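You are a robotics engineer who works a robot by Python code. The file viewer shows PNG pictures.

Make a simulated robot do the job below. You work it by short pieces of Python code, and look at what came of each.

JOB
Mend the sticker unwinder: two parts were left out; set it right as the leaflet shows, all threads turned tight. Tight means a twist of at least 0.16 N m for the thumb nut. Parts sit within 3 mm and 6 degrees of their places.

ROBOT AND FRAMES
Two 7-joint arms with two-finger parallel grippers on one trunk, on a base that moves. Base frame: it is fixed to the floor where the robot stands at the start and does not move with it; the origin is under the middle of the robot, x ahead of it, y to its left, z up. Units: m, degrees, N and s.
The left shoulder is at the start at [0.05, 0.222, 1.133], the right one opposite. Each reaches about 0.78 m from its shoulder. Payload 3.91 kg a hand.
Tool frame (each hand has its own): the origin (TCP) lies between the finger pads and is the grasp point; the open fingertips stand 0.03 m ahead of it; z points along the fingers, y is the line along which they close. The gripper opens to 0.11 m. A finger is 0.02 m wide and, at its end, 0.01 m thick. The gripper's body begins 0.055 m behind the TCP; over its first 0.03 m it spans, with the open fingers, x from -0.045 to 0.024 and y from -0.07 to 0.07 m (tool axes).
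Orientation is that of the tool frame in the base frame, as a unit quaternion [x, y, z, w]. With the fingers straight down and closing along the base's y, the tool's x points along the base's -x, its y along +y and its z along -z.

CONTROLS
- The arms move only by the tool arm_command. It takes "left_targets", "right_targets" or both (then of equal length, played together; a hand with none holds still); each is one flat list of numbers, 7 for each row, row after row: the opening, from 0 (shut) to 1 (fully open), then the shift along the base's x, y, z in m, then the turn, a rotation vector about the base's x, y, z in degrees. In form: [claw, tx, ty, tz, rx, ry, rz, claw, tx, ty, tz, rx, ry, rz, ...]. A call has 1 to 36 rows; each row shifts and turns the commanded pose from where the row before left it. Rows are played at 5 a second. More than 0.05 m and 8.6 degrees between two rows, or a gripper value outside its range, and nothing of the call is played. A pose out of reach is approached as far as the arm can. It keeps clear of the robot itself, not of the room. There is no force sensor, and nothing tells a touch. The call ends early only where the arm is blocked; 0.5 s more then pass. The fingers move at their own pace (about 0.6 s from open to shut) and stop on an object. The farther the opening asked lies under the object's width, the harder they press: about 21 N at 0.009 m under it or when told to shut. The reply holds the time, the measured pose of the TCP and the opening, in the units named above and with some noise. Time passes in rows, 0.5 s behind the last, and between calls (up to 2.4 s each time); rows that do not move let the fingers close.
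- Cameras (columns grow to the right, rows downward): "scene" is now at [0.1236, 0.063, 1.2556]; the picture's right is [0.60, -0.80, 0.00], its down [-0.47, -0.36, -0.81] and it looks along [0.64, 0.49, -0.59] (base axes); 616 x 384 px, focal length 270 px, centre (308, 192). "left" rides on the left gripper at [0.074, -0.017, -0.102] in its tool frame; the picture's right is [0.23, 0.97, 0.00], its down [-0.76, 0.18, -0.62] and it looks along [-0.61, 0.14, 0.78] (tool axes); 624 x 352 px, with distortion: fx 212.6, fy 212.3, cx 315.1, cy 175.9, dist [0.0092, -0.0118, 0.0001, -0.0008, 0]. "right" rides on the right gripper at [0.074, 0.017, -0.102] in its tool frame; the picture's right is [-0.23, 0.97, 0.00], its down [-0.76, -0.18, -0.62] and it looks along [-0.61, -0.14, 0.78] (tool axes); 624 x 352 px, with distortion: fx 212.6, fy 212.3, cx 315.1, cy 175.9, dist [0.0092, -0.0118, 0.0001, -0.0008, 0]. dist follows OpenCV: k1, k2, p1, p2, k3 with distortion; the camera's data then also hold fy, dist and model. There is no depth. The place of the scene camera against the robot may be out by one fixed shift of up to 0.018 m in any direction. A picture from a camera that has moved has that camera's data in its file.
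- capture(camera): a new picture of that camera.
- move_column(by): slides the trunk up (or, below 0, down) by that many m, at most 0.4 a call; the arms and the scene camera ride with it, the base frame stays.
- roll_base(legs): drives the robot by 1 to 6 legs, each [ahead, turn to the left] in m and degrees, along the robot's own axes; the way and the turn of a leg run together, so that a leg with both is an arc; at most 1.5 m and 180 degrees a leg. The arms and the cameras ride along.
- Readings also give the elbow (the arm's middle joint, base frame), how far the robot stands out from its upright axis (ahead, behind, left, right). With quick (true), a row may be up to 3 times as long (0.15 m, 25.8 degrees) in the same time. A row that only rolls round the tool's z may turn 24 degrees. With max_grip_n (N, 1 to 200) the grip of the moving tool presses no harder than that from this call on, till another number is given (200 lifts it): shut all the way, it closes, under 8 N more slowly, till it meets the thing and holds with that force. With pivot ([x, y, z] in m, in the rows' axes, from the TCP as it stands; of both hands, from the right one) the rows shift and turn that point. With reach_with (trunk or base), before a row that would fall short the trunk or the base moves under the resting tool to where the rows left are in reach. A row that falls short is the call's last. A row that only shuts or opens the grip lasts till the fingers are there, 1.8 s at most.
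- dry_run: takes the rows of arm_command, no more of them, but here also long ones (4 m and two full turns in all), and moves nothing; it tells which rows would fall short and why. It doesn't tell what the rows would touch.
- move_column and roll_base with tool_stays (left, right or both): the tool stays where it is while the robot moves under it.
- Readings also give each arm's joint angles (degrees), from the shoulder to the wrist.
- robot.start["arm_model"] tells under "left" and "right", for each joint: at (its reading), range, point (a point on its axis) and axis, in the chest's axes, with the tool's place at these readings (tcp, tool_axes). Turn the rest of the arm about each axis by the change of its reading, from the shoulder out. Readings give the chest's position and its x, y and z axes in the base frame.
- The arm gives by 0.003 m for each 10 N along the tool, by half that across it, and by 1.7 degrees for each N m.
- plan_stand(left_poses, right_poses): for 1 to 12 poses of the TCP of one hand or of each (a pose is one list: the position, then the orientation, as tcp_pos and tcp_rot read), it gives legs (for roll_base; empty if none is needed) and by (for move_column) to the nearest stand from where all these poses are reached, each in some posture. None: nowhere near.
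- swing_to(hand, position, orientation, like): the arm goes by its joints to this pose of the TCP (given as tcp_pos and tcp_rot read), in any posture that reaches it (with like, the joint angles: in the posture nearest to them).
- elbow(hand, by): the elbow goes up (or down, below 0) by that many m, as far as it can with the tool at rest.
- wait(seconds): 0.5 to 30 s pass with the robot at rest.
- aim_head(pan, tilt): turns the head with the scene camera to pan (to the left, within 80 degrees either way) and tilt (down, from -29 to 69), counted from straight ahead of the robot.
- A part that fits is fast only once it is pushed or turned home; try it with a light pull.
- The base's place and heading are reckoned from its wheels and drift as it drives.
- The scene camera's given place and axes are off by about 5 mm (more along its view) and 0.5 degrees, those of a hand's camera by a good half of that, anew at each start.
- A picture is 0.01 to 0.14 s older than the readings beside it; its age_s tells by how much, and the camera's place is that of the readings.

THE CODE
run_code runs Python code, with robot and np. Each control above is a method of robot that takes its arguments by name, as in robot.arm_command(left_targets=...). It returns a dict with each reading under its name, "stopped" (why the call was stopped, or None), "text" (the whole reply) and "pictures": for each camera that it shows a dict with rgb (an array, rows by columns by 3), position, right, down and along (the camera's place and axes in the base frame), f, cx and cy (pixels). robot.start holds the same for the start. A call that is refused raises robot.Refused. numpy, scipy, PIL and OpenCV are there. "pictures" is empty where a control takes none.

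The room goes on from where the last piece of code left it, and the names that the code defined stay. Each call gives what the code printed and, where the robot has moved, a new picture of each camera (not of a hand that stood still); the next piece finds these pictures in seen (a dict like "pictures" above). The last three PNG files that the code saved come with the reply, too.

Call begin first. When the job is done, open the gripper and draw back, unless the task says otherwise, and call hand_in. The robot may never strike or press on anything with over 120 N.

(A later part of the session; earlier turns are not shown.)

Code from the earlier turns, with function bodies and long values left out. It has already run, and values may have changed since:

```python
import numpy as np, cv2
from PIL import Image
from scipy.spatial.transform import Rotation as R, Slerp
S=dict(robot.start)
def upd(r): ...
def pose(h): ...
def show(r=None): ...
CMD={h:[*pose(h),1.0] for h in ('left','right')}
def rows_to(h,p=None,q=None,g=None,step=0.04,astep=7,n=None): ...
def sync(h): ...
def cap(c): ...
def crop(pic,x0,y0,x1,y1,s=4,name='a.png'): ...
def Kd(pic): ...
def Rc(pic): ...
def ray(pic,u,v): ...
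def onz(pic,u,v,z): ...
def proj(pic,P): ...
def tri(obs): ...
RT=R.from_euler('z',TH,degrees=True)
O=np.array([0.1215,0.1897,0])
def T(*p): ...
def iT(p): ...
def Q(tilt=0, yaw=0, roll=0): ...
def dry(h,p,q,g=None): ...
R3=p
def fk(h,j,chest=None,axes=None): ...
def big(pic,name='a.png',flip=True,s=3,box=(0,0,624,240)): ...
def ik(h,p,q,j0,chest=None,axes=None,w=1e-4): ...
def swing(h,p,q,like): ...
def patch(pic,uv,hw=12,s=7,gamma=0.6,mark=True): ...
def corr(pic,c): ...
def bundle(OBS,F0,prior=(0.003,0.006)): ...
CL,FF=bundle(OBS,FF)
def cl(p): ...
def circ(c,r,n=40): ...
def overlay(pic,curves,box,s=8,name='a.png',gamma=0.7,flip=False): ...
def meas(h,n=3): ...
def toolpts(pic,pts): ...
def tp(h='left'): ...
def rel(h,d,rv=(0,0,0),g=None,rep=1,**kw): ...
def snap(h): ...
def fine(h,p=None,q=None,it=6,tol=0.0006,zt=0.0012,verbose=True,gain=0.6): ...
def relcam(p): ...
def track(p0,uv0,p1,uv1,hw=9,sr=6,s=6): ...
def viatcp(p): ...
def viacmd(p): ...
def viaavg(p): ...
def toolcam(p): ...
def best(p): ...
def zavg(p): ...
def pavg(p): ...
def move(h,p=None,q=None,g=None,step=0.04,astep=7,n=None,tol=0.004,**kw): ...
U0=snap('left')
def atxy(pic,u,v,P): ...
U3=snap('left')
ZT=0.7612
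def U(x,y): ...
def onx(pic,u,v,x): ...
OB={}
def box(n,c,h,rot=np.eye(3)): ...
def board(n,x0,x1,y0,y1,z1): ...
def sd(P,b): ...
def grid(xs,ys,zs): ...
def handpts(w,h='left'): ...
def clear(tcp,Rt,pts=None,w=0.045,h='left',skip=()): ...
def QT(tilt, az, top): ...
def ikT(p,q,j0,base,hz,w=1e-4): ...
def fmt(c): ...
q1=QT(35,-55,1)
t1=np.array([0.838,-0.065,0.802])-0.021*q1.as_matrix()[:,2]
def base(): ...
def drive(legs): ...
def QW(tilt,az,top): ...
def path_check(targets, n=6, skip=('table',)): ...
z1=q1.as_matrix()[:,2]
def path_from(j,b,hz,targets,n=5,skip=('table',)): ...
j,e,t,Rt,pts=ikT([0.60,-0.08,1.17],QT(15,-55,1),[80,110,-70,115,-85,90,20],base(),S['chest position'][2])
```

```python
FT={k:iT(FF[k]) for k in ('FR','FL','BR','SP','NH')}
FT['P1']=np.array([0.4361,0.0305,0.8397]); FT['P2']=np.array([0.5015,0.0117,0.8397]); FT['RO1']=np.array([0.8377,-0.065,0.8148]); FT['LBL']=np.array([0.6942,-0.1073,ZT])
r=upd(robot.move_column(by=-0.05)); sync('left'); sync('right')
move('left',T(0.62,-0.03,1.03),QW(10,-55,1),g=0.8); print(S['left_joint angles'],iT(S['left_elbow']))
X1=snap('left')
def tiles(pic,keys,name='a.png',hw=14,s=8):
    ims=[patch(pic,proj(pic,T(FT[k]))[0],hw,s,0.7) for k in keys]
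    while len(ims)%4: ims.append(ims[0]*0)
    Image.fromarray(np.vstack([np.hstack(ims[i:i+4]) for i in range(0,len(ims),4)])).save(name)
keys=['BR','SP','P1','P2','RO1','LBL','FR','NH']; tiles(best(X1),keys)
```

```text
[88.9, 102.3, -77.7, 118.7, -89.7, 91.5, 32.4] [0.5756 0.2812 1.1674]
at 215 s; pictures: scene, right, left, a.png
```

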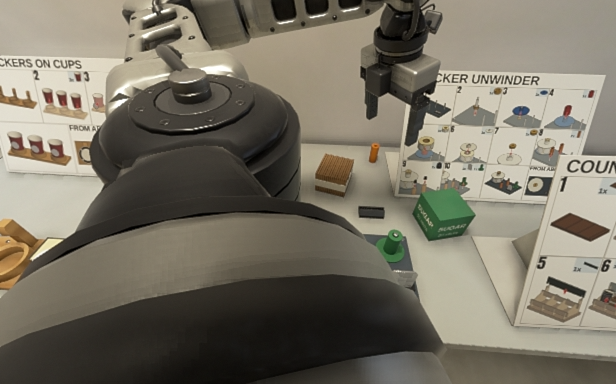

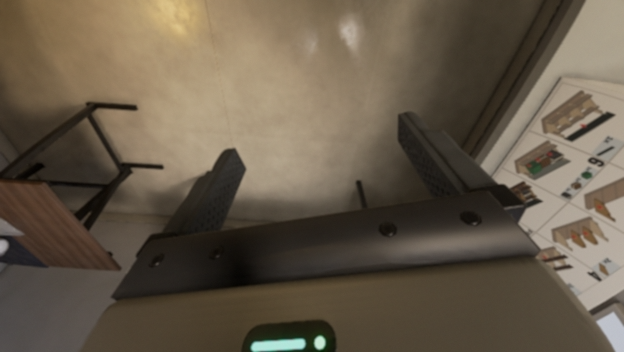

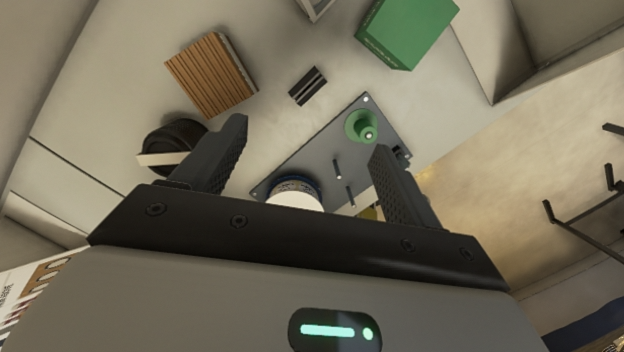

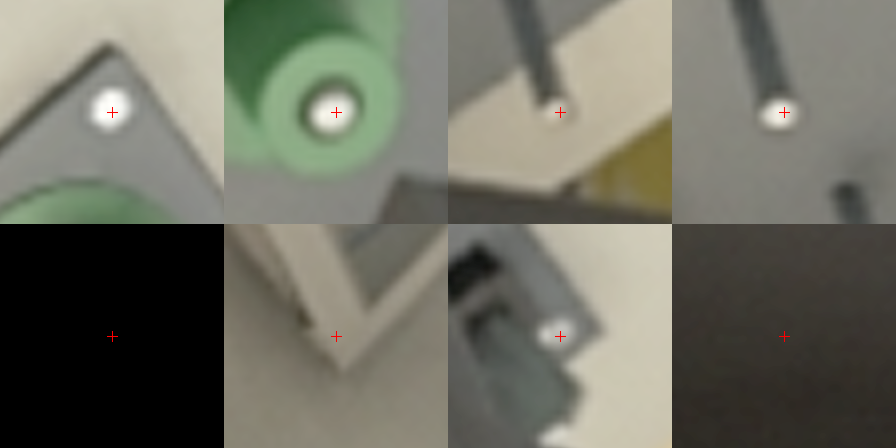

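```python
path_check([([0.73,0.02,1.0],QT(28,-55,1)),(t1-0.12*z1,q1),(t1,q1)])
def now():
    t,Rt,pts,_=fk('left',S['left_joint angles']); M=RT.inv().as_matrix()
    print(np.round(S['left_joint angles']),'tcp',tp(),'elbow',iT(pts[3]),fmt(clear(iT(t),M@Rt,iT(pts),w=S['left_width'],skip=('table',))))
move('left',T(0.73,0.02,1.0),QW(28,-55,1),g=0.42); now(); X2=snap('left')
move('left',T(t1-0.12*z1),RT*q1,step=0.02); now(); X3=snap('left')
def cyl(c,r,z0,z1): return [circ(T(c[0],c[1],z0),r),circ(T(c[0],c[1],z1),r)]
def obsedges(n):
    c,Rm,h=OB[n]; E=[]
    for a in range(3):
        for s1 in (-1,1):
            for s2 in (-1,1):
                v=np.zeros((12,3)); v[:,a]=np.linspace(-1,1,12); v[:,(a+1)%3]=s1; v[:,(a+2)%3]=s2; E.append(T((v*h)@Rm.T+c) if False else RT.apply((v*h)@Rm.T+c)+O)
    return E
def vis(pic,curves):
    out=[]
    for c in curves:
        X=(np.array(c)-pic['position'])@Rc(pic); ok=(X[:,2]>0.02)&(np.hypot(X[:,0],X[:,1])<1.9*X[:,2])
        if ok.sum()>1: out.append(np.array(c)[ok])
    return out
b=best(X3); overlay(b,vis(b,cyl(FT['RO1'],0.01,ZT,0.8148)+obsedges('wood')+obsedges('leaf')),(0,0,624,240),s=3);
```

```text
[0.73 0.02 1.  ] [ 91. 117. -90. 109. -94.  63.   9.] 0.0 elbow [0.5301 0.3405 1.1628] [(0.109, 'leaf', 'fing'), (0.119, 'wall', 'cam'), (0.145, 'wood', 'fing')]
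[0.792 0.001 0.918] [  91.  108. -108.   93.  -92.   38.    1.] 0.0 elbow [0.5565 0.3064 1.1566] [(0.065, 'leaf', 'fing'), (0.066, 'wall', 'body'), (0.066, 'wood', 'fing')]
[ 0.831 -0.055  0.819] [  80.   84. -121.   68.  -61.   18.  -17.] 0.0 elbow [0.601  0.1952 1.1462] [(0.017, 'wood', 'body'), (0.023, 'leaf', 'body'), (0.027, 'wall', 'body')]
OFF [0.0031 0.0029 0.0024] 0.5261325185214449
[ 91. 116. -88. 108. -94.  65.   8.] tcp [ 733.1   22.9 1002.4] elbow [0.5306 0.3403 1.1595] [(0.11, 'leaf', 'fing'), (0.116, 'wall', 'cam'), (0.148, 'wood', 'fing')]
[  89.  108. -105.   92.  -91.   39.    1.] tcp [792.4   0.8 917.7] elbow [0.5572 0.3053 1.1564] [(0.065, 'leaf', 'fing'), (0.065, 'wall', 'body'), (0.066, 'wood', 'fing')]
at 221 s; pictures: scene, left, a.png
```

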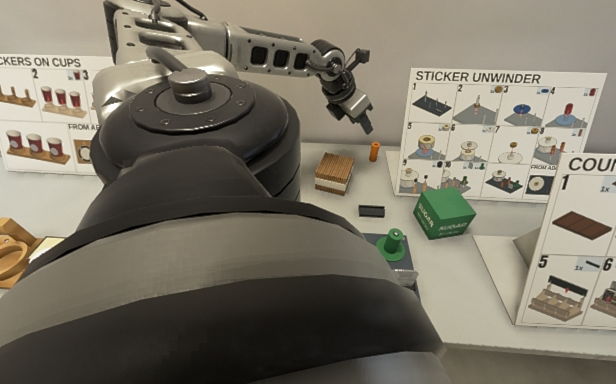

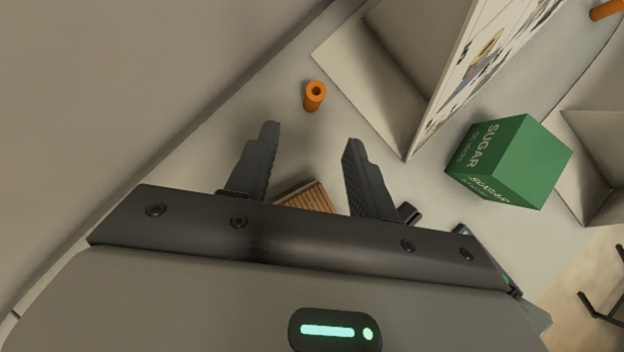

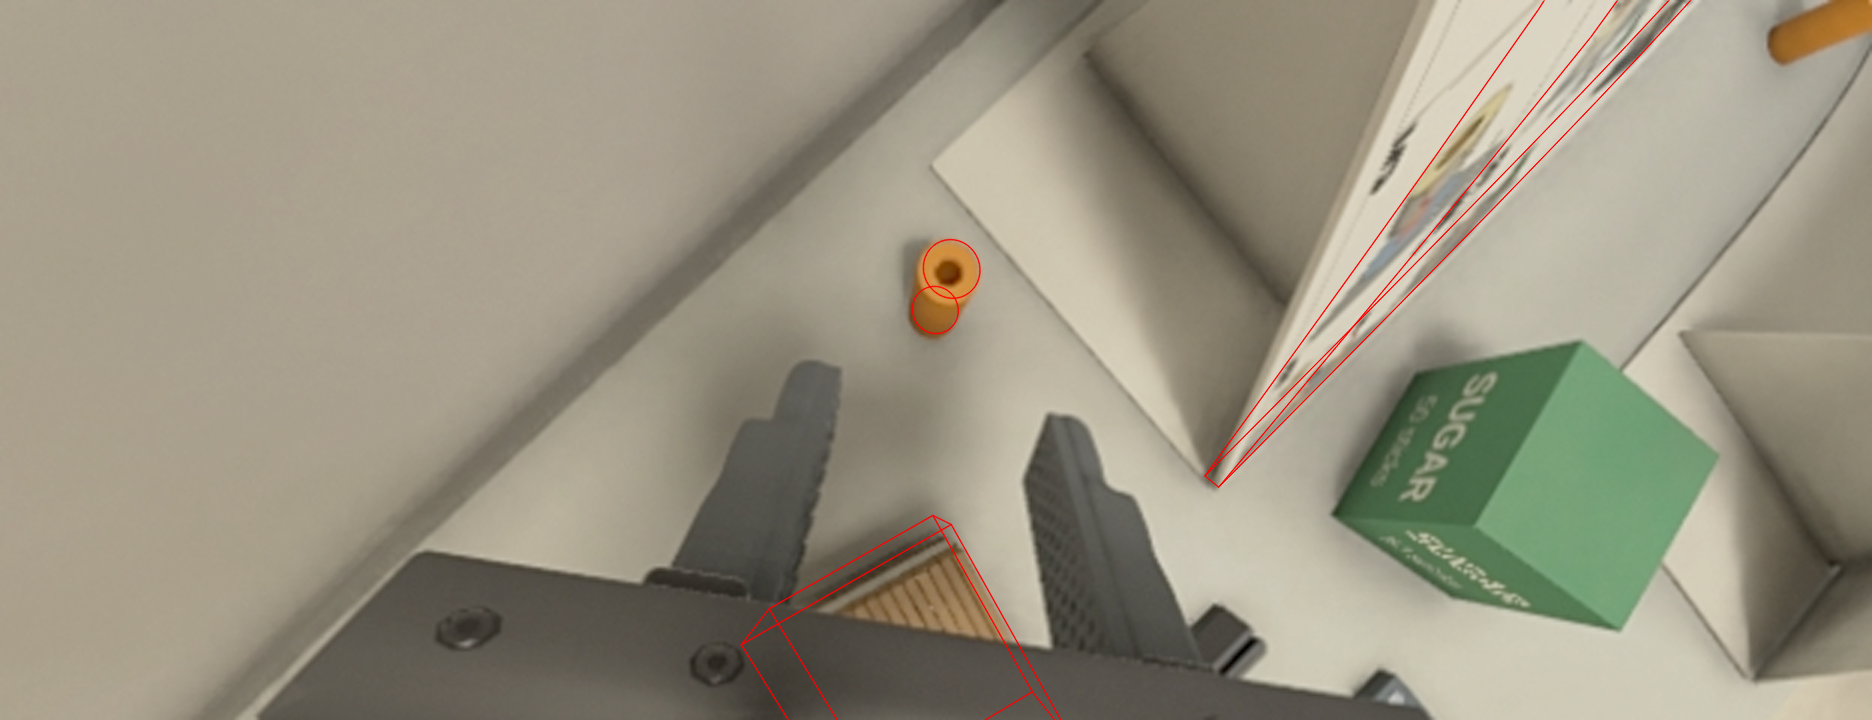

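```python
def ony(pic,u,v,y):
    o,d=ray(pic,u,v); o=iT(o); d=RT.inv().apply(d); return o+d*(y-o[1])/d[1]
def u3(x,y): return ((x+0.5)/3-0.5,(y+0.5)/3-0.5)
print('edge back',ony(b,*u3(1421,5),-0.107),'edge front',ony(b,*u3(1441,5),-0.107),'corner',iT(onz(b,*u3(1217,488),ZT)))
print('U3 edge',ony(best(U3),*U(1186,130),-0.107))
print('roller',iT(onz(b,*u3(948,272),0.8148)),'roller2 foot',iT(onz(b,*u3(1785,48),ZT)))
print('wall',iT(onz(b,*u3(985,0),ZT)),iT(onz(b,*u3(620,345),ZT)),iT(onz(b,*u3(250,700),ZT)))
print('wood',iT(onz(b,*u3(953,548),0.822)))
s=cap('scene'); crop(s,300,20,616,340,4,'a.png'); SC5=s
print('scene TL',ony(s,410.5,68,-0.107),'BL',ony(s,398,196,-0.107),'caddy TL',ony(s,561,154,-0.26),'BL',ony(s,514,324,-0.26))
print('R3 TL',ony(R3,623.5-573/3,351.5-702/3,-0.107),'TR',ony(R3,623.5-1300/3,351.5-563/3,-0.529))
```

```text
edge back [ 0.7981 -0.107   0.9464] edge front [ 0.7961 -0.107   0.9487] corner [ 0.6896 -0.1058  0.7612]
U3 edge [ 0.8163 -0.107   0.9785]
roller [ 0.8376 -0.0633  0.8148] roller2 foot [ 0.6311 -0.5044  0.7612]
wall [ 0.9149 -0.1706  0.7612] [0.915  0.0407 0.7612] [0.9148 0.2453 0.7612]
wood [0.7681 0.0035 0.822 ]
scene TL [ 0.8514 -0.107   1.0278] BL [ 0.6766 -0.107   0.7806] caddy TL [ 0.5319 -0.26    1.0281] BL [ 0.3836 -0.26    0.7721]
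R3 TL [ 0.8404 -0.107   1.0287] TR [ 0.8366 -0.529   1.023 ]
at 221 s; pictures: a.png
```

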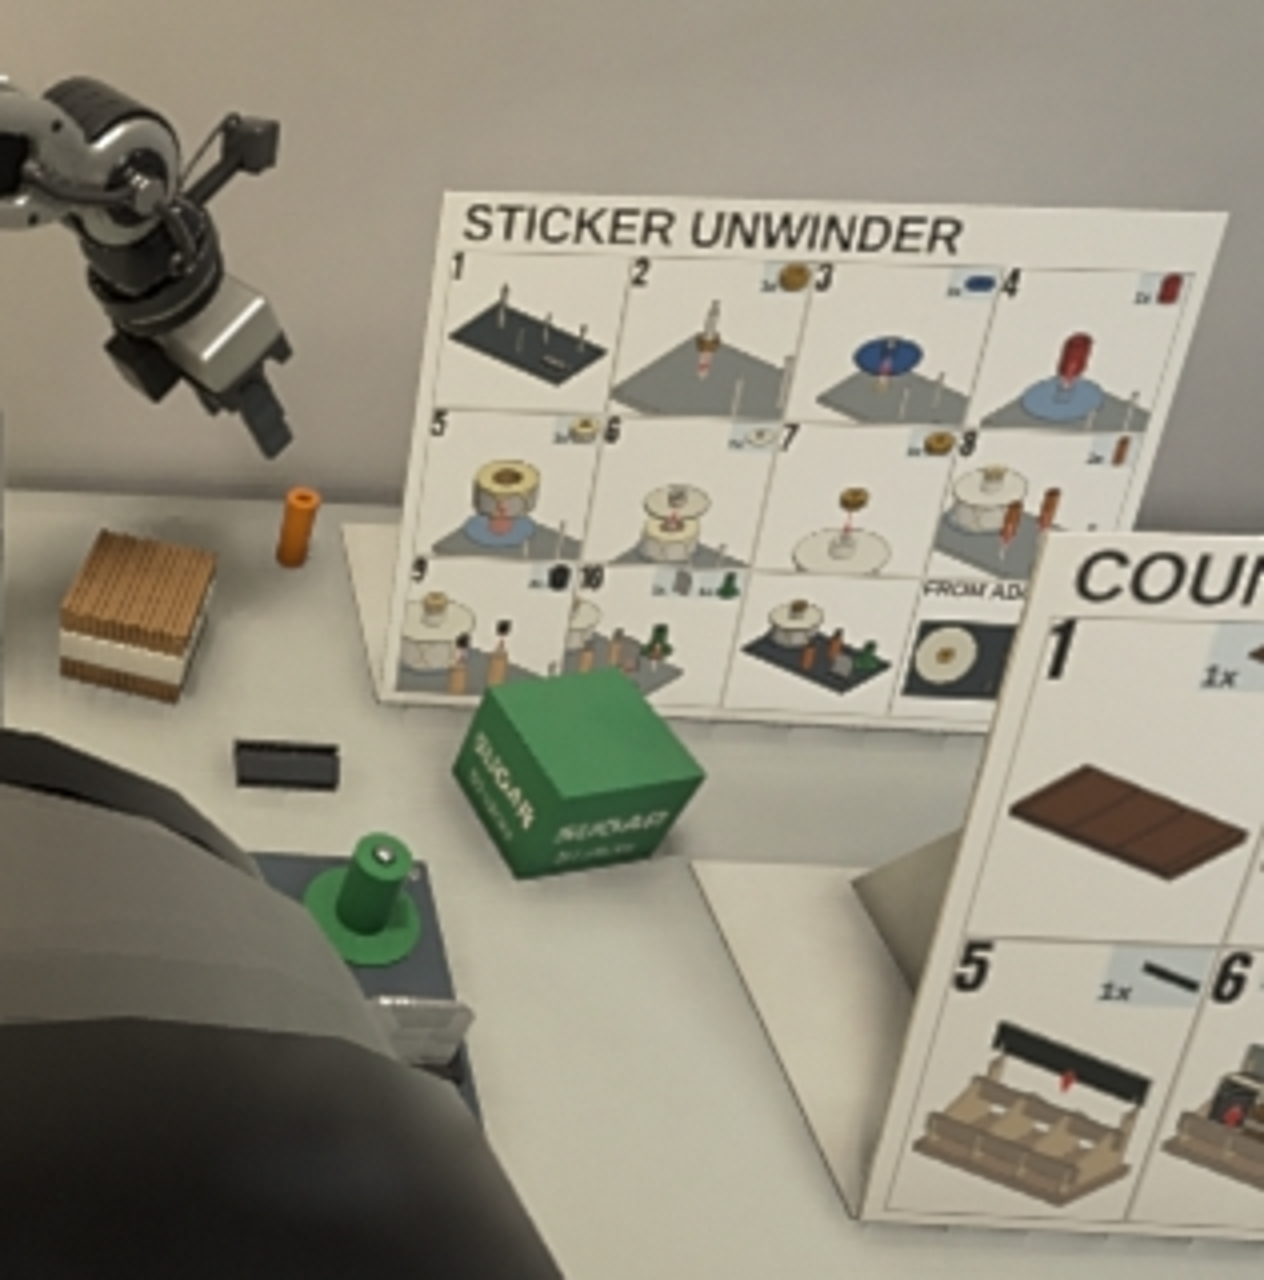

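```python
board('leaf',0.691,0.842,-0.106,-0.530,1.024); board('caddy',0.387,0.538,-0.259,-0.682,1.024)
box('wall',[1.014,0,1],[0.1,2,1]); box('wood',[0.737,0.052,0.792],[0.045,0.041,0.031],R.from_euler('z',-15,degrees=True).as_matrix())
def boxedges(lo,hi):
    lo=np.array(lo);hi=np.array(hi);E=[]
    for a in range(3):
        for s1 in (0,1):
            for s2 in (0,1):
                v=np.zeros((2,3)); v[:,a]=[0,1]; v[:,(a+1)%3]=s1; v[:,(a+2)%3]=s2; E.append(lo+v*(hi-lo))
    return E
# scene camera shift from known features
from scipy.optimize import least_squares
ob=[(FT['RO1'],(303,498)),([0.8376,-0.064,ZT],(291,560)),(FT['SP'],(384,855)),([0.690,-0.106,ZT],(379,702)),([0.8816,-0.1084,ZT],(342,524)),([0.578,-0.26,ZT],(692,862))]
def f(x): return np.r_[np.concatenate([proj(corr(SC5,x),T(P))[0]-[300+(u+0.5)/4-0.5,20+(v+0.5)/4-0.5] for P,(u,v) in ob])/0.4,x[:3]/0.012,x[3:]/0.009]
s=least_squares(f,np.zeros(6),x_scale=0.001); CS=s.x; print(CS,np.round(s.fun[:12]*0.4,1))
E=boxedges([-0.045,-0.072,-0.115],[0.024,0.072,-0.055])+boxedges([-0.01,0.023,-0.055],[0.01,0.035,0.03])+boxedges([-0.01,-0.035,-0.055],[0.01,-0.023,0.03])+boxedges([0.064,-0.043,-0.142],[0.11,0.003,-0.096])
overlay(corr(SC5,CS),[toolpts(X3,e) for e in E],(300,25,400,165),s=8);
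print(fmt(clear(t1,q1.as_matrix(),skip=('table',))))
res=[]
for tilt in range(25,56,5):
    for az in range(-80,-35,5):
        Rt=QT(tilt,az,1).as_matrix(); tcp=np.array([0.8376,-0.0635,0.803])-0.021*Rt[:,2]
        c=clear(tcp,Rt,w=0.04,skip=('table',)); res.append((c[0][0],tilt,az,c))
res.sort(key=lambda x:-x[0])
for x in res[:8]: print(x[1:3],fmt(x[3]))
```

```text
[ 0.0054 -0.0015  0.0131 -0.0061 -0.0001  0.0061] [ 0.2 -0.  -0.4 -0.4 -0.  -0.3  0.2  0.8  0.1  0.1 -0.1 -0.1]
[(0.019, 'leaf', 'body'), (0.02, 'wood', 'body'), (0.031, 'wall', 'body')]
(30, -60) [(0.022, 'leaf', 'body'), (0.023, 'wall', 'body'), (0.028, 'wood', 'body')]
(35, -60) [(0.021, 'wood', 'body'), (0.026, 'wall', 'body'), (0.027, 'leaf', 'body')]
(35, -55) [(0.02, 'wood', 'body'), (0.021, 'leaf', 'body'), (0.031, 'wall', 'body')]
(30, -65) [(0.018, 'wall', 'body'), (0.025, 'wood', 'body'), (0.027, 'leaf', 'cam')]
(35, -65) [(0.018, 'wood', 'body'), (0.021, 'wall', 'body'), (0.034, 'leaf', 'body')]
(35, -70) [(0.017, 'wall', 'body'), (0.018, 'wood', 'body'), (0.034, 'leaf', 'cam')]
(25, -65) [(0.016, 'wall', 'body'), (0.022, 'leaf', 'body'), (0.033, 'wood', 'body')]
(25, -60) [(0.016, 'leaf', 'body'), (0.016, 'wall', 'cam'), (0.035, 'wood', 'body')]
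at 221 s; pictures: a.png
```

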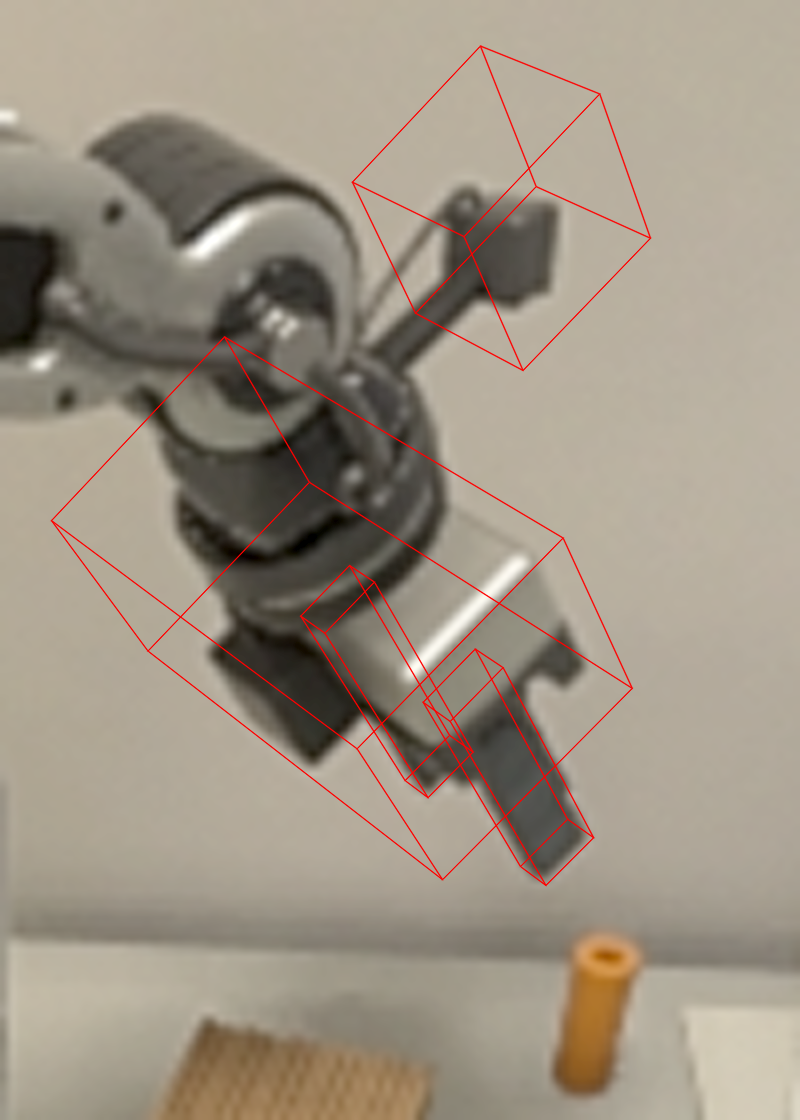

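```python
q1=QT(35,-60,1); z1=q1.as_matrix()[:,2]; ro=np.array([0.8376,-0.0637,0.803]); t1=ro-0.021*z1
move('left',T(t1-0.10*z1),RT*q1,step=0.02,g=0.38); move('left',T(t1-0.04*z1),step=0.012); now(); X4=snap('left'); b=best(X4)
overlay(b,cyl(ro,0.01,ZT,0.8148),(240,60,400,210),s=6);
```

```text
[  87.   94. -119.   75.  -68.   26.  -20.] tcp [821.4 -31.2 853.5] elbow [0.5882 0.2421 1.1507] [(0.038, 'wall', 'body'), (0.049, 'wood', 'body'), (0.05, 'leaf', 'cam')]
at 224 s; pictures: scene, left, a.png
```

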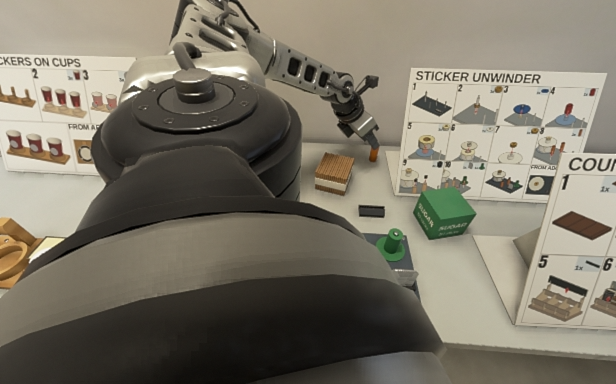

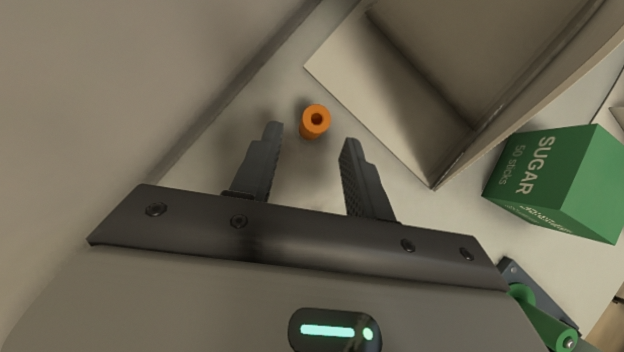

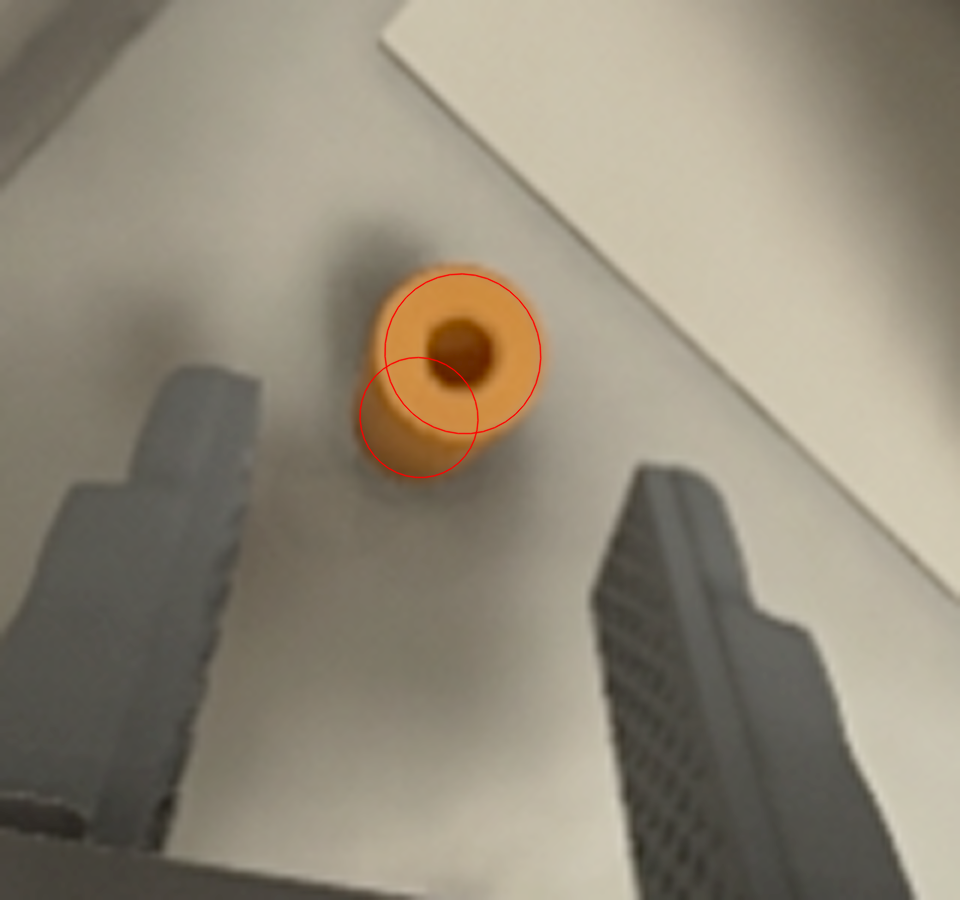

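```python
move('left',T(t1),step=0.008); now()
rel('left',(0,0,0),g=0.26); X5=snap('left')
rel('left',(0,0,0),g=0,max_grip_n=7); rel('left',(0,0,0),g=0,max_grip_n=200); X6=snap('left'); print(X6['w'],pavg(X6))
move('left',T(t1+[0,0,0.012]),step=0.006); move('left',T(t1+[0,0,0.012]-0.04*z1),step=0.012); X7=snap('left'); print(X7['w']); now()
Image.fromarray(np.hstack([overlay(best(x),[],(260,90,380,210),s=5,name=None) for x in (X5,X6,X7)])).save('a.png')
```

```text
[  80.   84. -122.   65.  -46.   20.  -35.] tcp [831.1 -53.2 818.8] elbow [0.601  0.1945 1.1457] [(0.021, 'wood', 'body'), (0.025, 'wall', 'body'), (0.027, 'leaf', 'body')]
0.0207 [ 0.8325 -0.0526  0.819 ]
0.0207
[  87.   94. -117.   76.  -70.   27.  -19.] tcp [821.  -32.1 864.3] elbow [0.5882 0.2446 1.1557] [(0.036, 'wall', 'body'), (0.048, 'leaf', 'cam'), (0.058, 'wood', 'fing')]
at 231 s; pictures: scene, left, a.png
```

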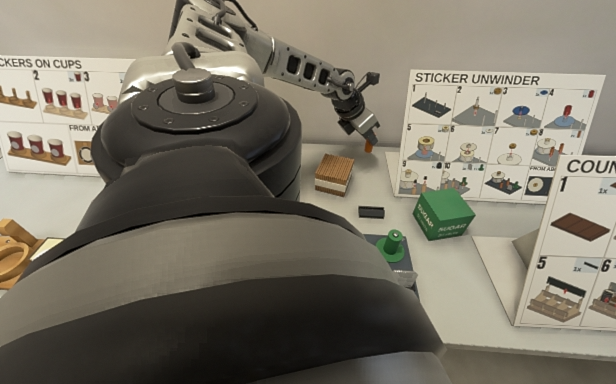

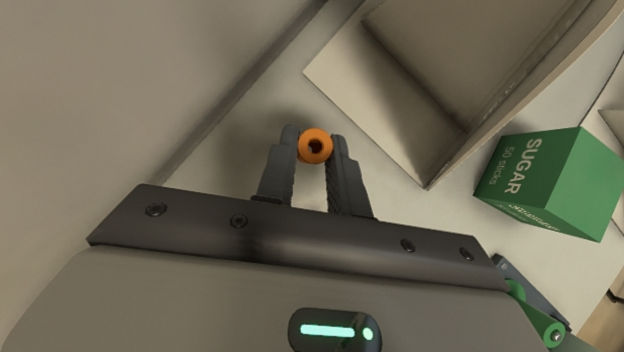

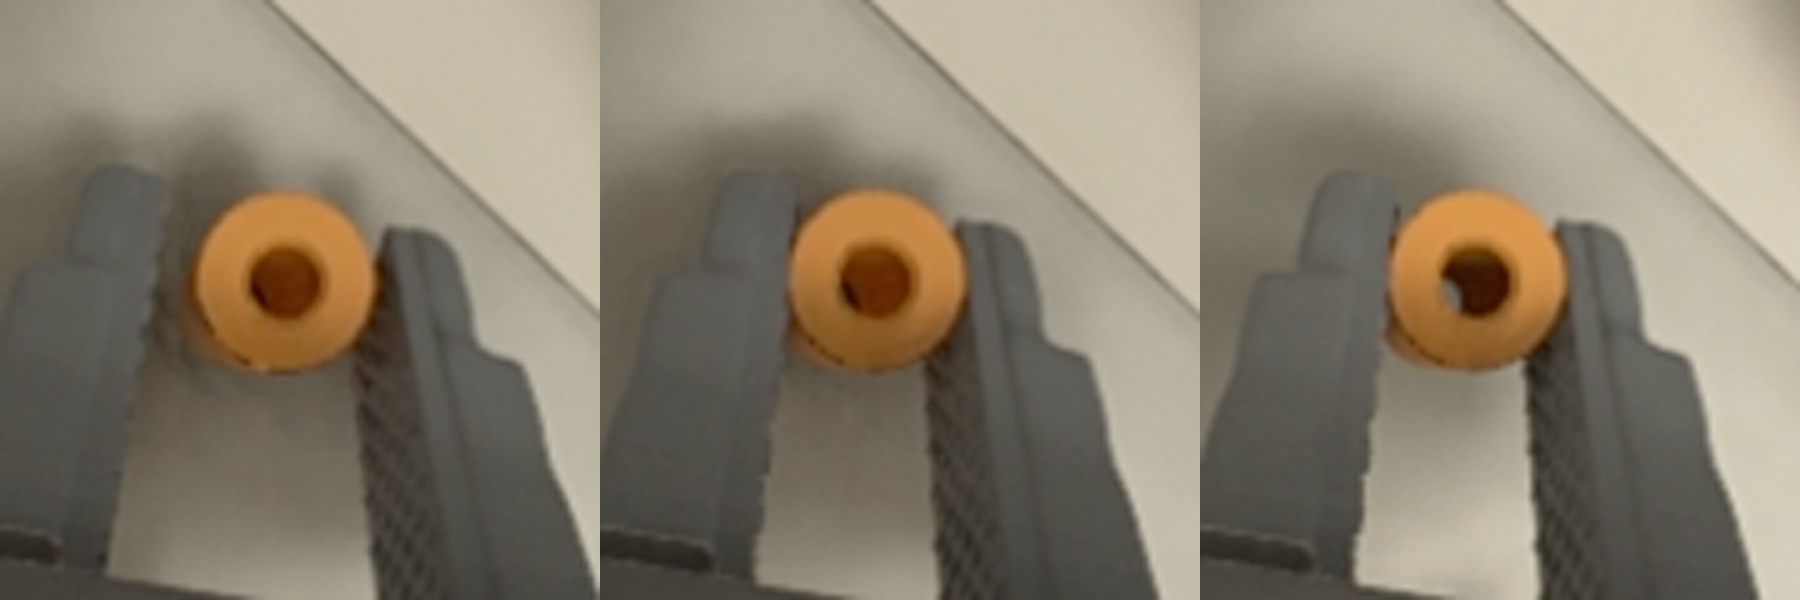

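```python
path_check([([0.77,0.02,0.97],q1),([0.62,-0.02,1.05],QT(35,-65,1)),([0.47,-0.17,1.08],QT(35,-71,1))])
move('left',T(0.77,0.02,0.97),step=0.025); move('left',T(0.62,-0.02,1.05),QW(35,-65,1),step=0.03); now()
move('left',T(0.47,-0.17,1.08),QW(35,-71,1),step=0.03); now()
r=upd(robot.move_column(by=0.05)); sync('left'); sync('right'); now()
```

```text
[0.77 0.02 0.97] [ 88. 115. -96.  99. -86.  47.  -7.] 0.0 elbow [0.5345 0.3355 1.1671] [(0.046, 'wall', 'body'), (0.051, 'leaf', 'fing'), (0.058, 'wood', 'fing')]
[ 0.62 -0.02  1.05] [ 87. 122. -79. 132. -94.  62.  19.] 0.0 elbow [0.5117 0.3591 1.1752] [(0.103, 'leaf', 'fing'), (0.112, 'wall', 'body'), (0.129, 'wood', 'fing')]
[ 0.47 -0.17  1.08] [  90.   77.  -72.  137. -107.   84.   59.] 0.0 elbow [0.6061 0.1559 1.1701] [(0.087, 'caddy', 'fing'), (0.161, 'g1', 'fing'), (0.207, 'sugar', 'fing')]
[ 91. 121. -80. 131. -94.  65.  18.] tcp [ 621.9  -18.8 1047.5] elbow [0.5135 0.3585 1.1602] [(0.177, 'leaf', 'fing'), (0.179, 'reel', 'fing'), (0.181, 'pins', 'fing')]
[  88.   77.  -70.  137. -108.   85.   59.] tcp [ 467.8 -169.3 1078. ] elbow [0.6063 0.1543 1.1671] [(0.087, 'caddy', 'fing'), (0.161, 'g1', 'fing'), (0.208, 'sugar', 'fing')]
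[  86.   77.  -69.  137. -108.   85.   59.] tcp [ 467.8 -169.2 1128.1] elbow [0.606  0.1546 1.2175] [(0.116, 'caddy', 'fing'), (0.187, 'g1', 'fing'), (0.238, 'wall', 'fore')]
at 238 s; pictures: scene, right, left
```

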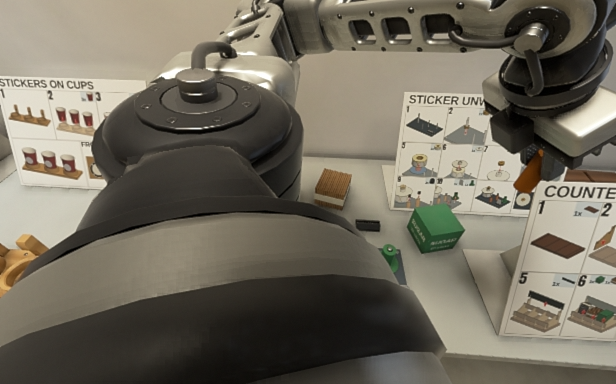

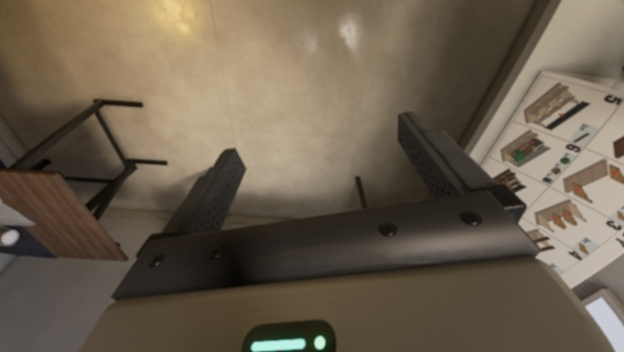

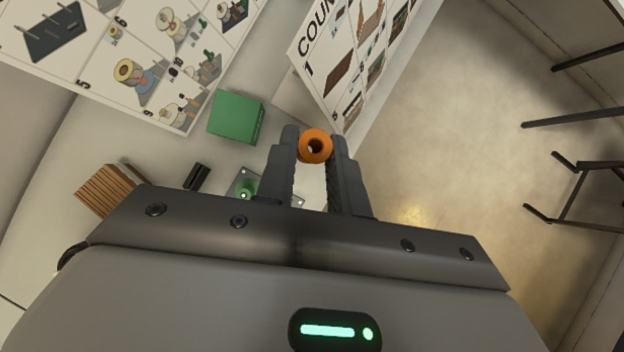

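```python
b0=base(); drive([[0,-108-b0[2]],[0.125,0]]); b0=base(); drive([[0,-b0[2]]]); now()
upd(robot.aim_head(pan=5,tilt=42)); show()
```

```text
base [   0.0429    0.0023 -108.1   ] None
base [ 0.0461  0.0045 -1.9   ] None
[  86.   77.  -69.  137. -108.   85.   59.] tcp [ 450.2  262.8 1127.9] elbow [0.1965 0.5065 1.2183] [(0.224, 'reel', 'fing'), (0.274, 'cup', 'fing'), (0.319, 'pins', 'fing')]
left [0.4475 0.5965 1.1279] z [ 0.54   0.194 -0.819] y [ 0.331 -0.944 -0.006] w 0.0207 j [85.9, 77.0, -68.7, 136.8, -108.2, 84.9, 59.1]
right [0.5515 0.0472 1.1434] z [-0.002 -0.002 -1.   ] y [-0.291  0.957 -0.002] w 0.1101 j [112.6, 72.8, -89.1, 127.0, -70.6, 103.9, -121.3]
base [0.1629, 0.2104, 19.1] chest [0.1602, 0.2086, 1.2172] stopped None t 249.5
at 250 s; pictures: scene, right, left
```

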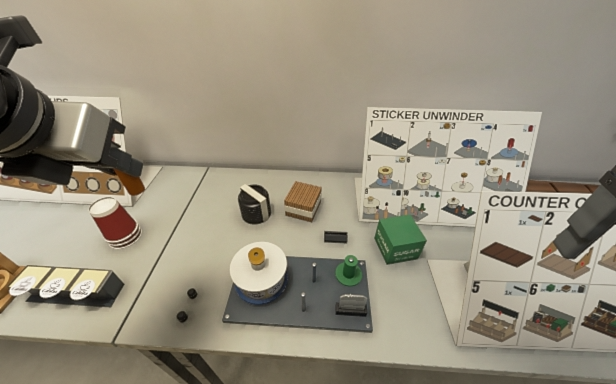

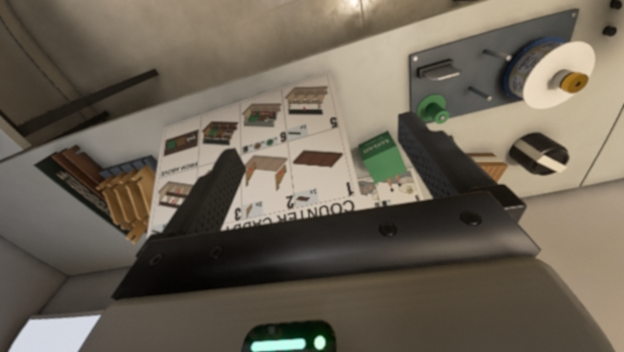

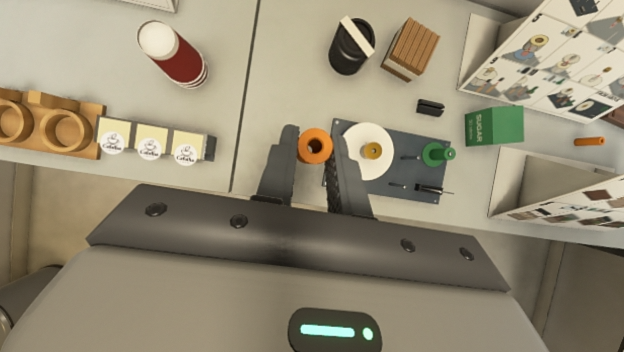

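```python
r=upd(robot.move_column(by=-0.055)); sync('left'); sync('right')
qs=QT(35,0,1); zs=qs.as_matrix()[:,2]; ts=np.array([0.555,0.285,0.803])-0.021*zs
path_check([(ts+[0,0,0.12],qs),(ts,qs)])
move('left',T(ts+[0,0,0.12]),RT*qs,step=0.03); move('left',T(ts+[0,0,0.03]),step=0.015); now(); Y1=snap('left')
keys=['FL','NH','P1','P2','SP','FR','BR']; tiles(best(Y1),keys)
```

```text
[0.543 0.285 0.94 ] [  71.   69.  -81.  117. -129.   64.   58.] 0.0 elbow [0.2332 0.4908 1.123 ] [(0.07, 'reel', 'fing'), (0.13, 'lids', 'fing'), (0.134, 'cup', 'body')]
[0.543 0.285 0.82 ] [  58.   63.  -87.  106. -146.   51.   66.] 0.0 elbow [0.2439 0.4755 1.0804] [(0.03, 'reel', 'body'), (0.1, 'lids', 'fing'), (0.105, 'cup', 'body')]
[  61.   64.  -85.  109. -141.   53.   63.] tcp [544.5 286.6 848.7] elbow [0.2385 0.4791 1.0899] [(0.031, 'reel', 'body'), (0.101, 'lids', 'fing'), (0.103, 'cup', 'body')]
at 255 s; pictures: scene, right, left, a.png
```

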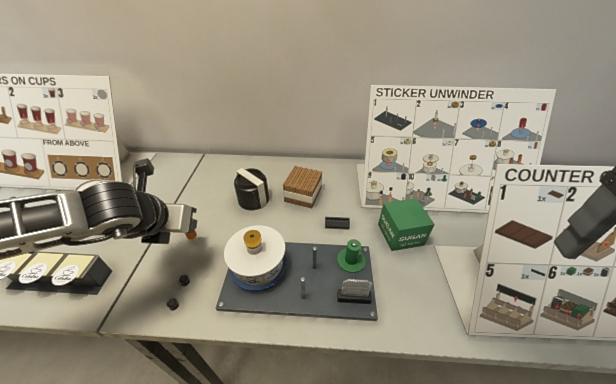

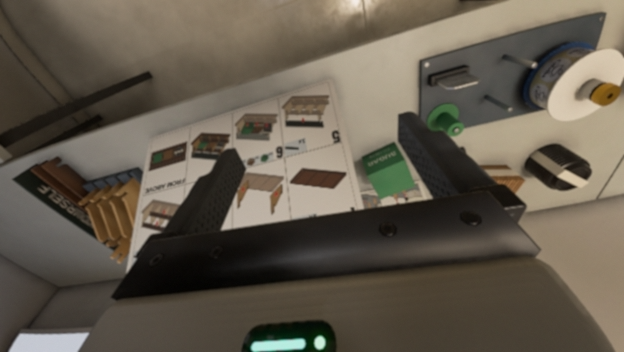

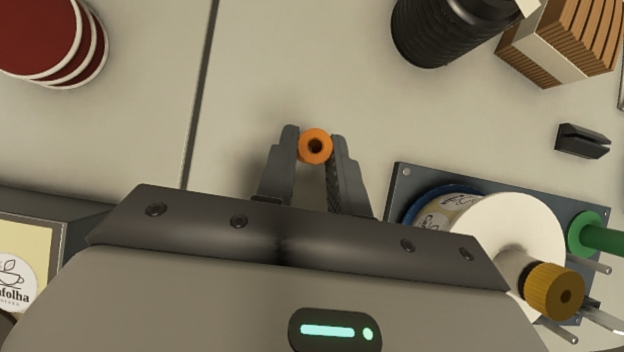

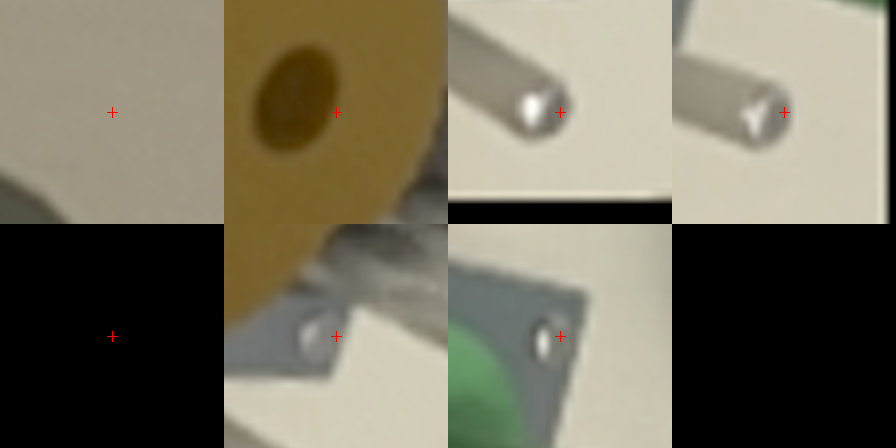

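```python
move('left',T(ts+[0,0,0.005]),step=0.008)
for i in range(7):
    p=snap('left'); lag=zavg(p)-CMD['left'][0][2]; print(round(CMD['left'][0][2],4),round(zavg(p),4),round(lag*1000,1))
    if (lag>0.0012 and i>1) or CMD['left'][0][2]<0.8185: break
    rel('left',(0,0,-0.0018))
Ya=p
rel('left',(0,0,0),g=0.23); Yb=snap('left'); rel('left',(0,0,0),g=0.4); 
move('left',CMD['left'][0]+RT.apply(-0.06*zs),step=0.015); Yc=snap('left')
Image.fromarray(np.hstack([overlay(best(x),cyl([0.555,0.285],0.011,ZT,0.8148),(260,80,380,200),s=5,name=None) for x in (Ya,Yb,Yc)])).save('a.png')
```

```text
0.8252 0.8243 -0.9
0.8234 0.8218 -1.6
0.8216 0.8197 -1.9
0.8198 0.8193 -0.5
0.818 0.8194 1.4
at 264 s; pictures: scene, left, a.png
```

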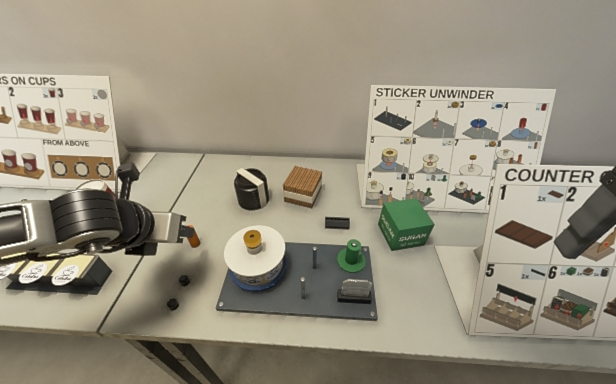

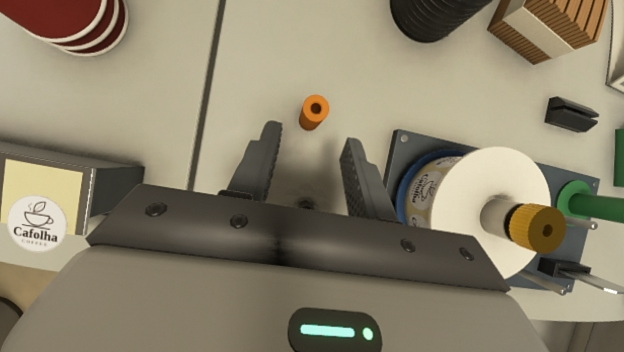

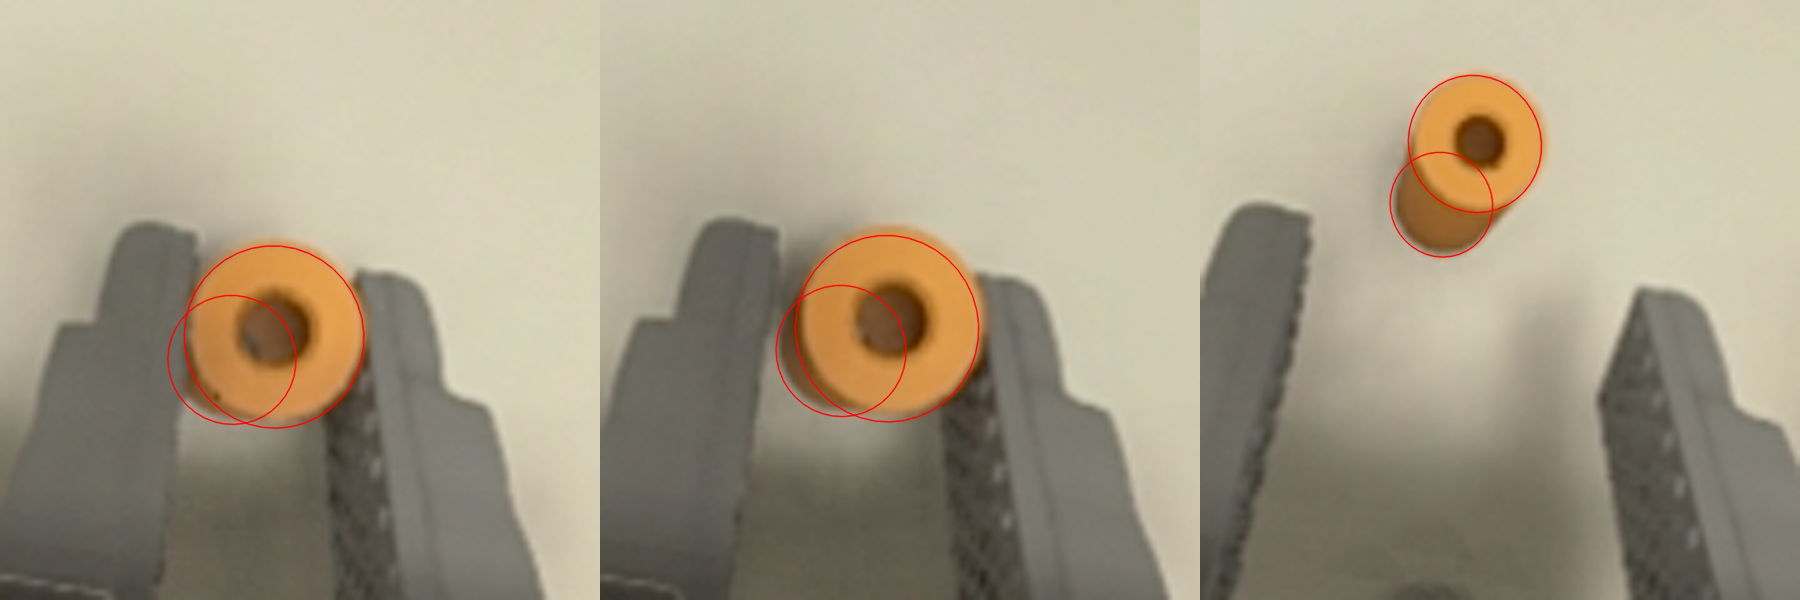

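```python
move('left',T(0.50,0.27,0.97),step=0.03); move('left',T(0.48,0.20,0.98),QW(0,0,1)); now()
path_check([([0.47,0.15,0.98],QT(0,90,0)),([0.46,0.10,0.97],QT(0,0,0))])
path_check([([0.47,0.15,0.98],QT(0,-90,0)),([0.46,0.10,0.97],QT(0,0,0))])
```

```text
[ 80.  50. -76. 107. -94.  98.  58.] tcp [479.5 201.1 978.5] elbow [0.3119 0.4322 1.1285] [(0.069, 'reel', 'fing'), (0.159, 'pins', 'fing'), (0.209, 'lids', 'fing')]
[0.47 0.15 0.98] [ 82.  43. -78. 109. -93.  98. -23.] 0.0 elbow [0.3398 0.4047 1.1305] [(0.07, 'reel', 'fing'), (0.152, 'pins', 'fing'), (0.203, 'lids', 'fing')]
[0.46 0.1  0.97] [  83.   35.  -81.  108.  -94.   96. -106.] 0.0 elbow [0.3625 0.37   1.1296] [(0.06, 'reel', 'fing'), (0.099, 'pins', 'fing'), (0.222, 'lids', 'fing')]
[0.47 0.15 0.98] [ 80.  42. -75. 109. -95. 100. 157.] 0.0 elbow [0.3398 0.403  1.1208] [(0.07, 'reel', 'fing'), (0.152, 'pins', 'fing'), (0.203, 'lids', 'fing')]
[0.46 0.1  0.97] [  15.   -6.    2.  121. -162.  113.  170.] 0.1504 elbow [0.199  0.1904 0.8775] [(-0.01, 'reel', 'fing'), (0.064, 'pins', 'fing'), (0.159, 'lids', 'fing')]
at 267 s; pictures: scene, left
```

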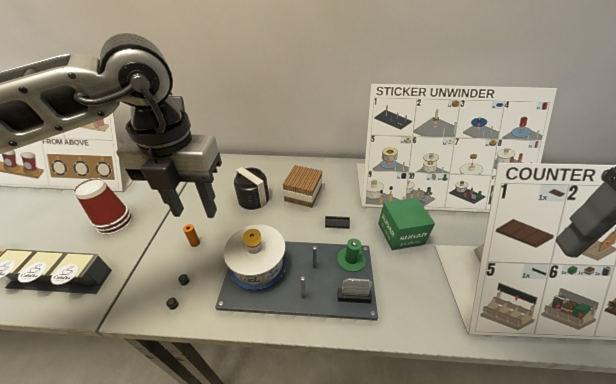

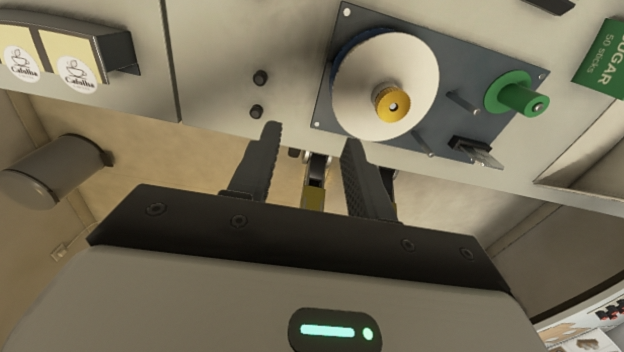

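```python
move('left',T(0.47,0.15,0.98),QW(0,90,0),astep=8); move('left',T(0.46,0.10,0.97),QW(0,0,0),astep=8,g=0.8); now()
Z=[]
for p in [(0.45,0.03,0.95),(0.445,0.035,0.93),(0.455,0.025,0.94)]:
    move('left',T(p)); Z.append(snap('left'))
keys=['FR','FL','P1','P2']
Image.fromarray(np.vstack([np.hstack([patch(best(z),proj(best(z),T(FT[k]))[0],12,10,0.7) for k in keys]) for z in [U0]+Z])).save('a.png')
```

```text
[  82.   35.  -82.  108.  -96.   96. -106.] tcp [458.1 100.6 969.3] elbow [0.3577 0.3693 1.1327] [(0.059, 'reel', 'fing'), (0.097, 'pins', 'fing'), (0.205, 'sugar', 'fing')]
OFF [-0.0011 -0.0006 -0.0041] 0.2720974106152642
at 278 s; pictures: scene, left, a.png
```

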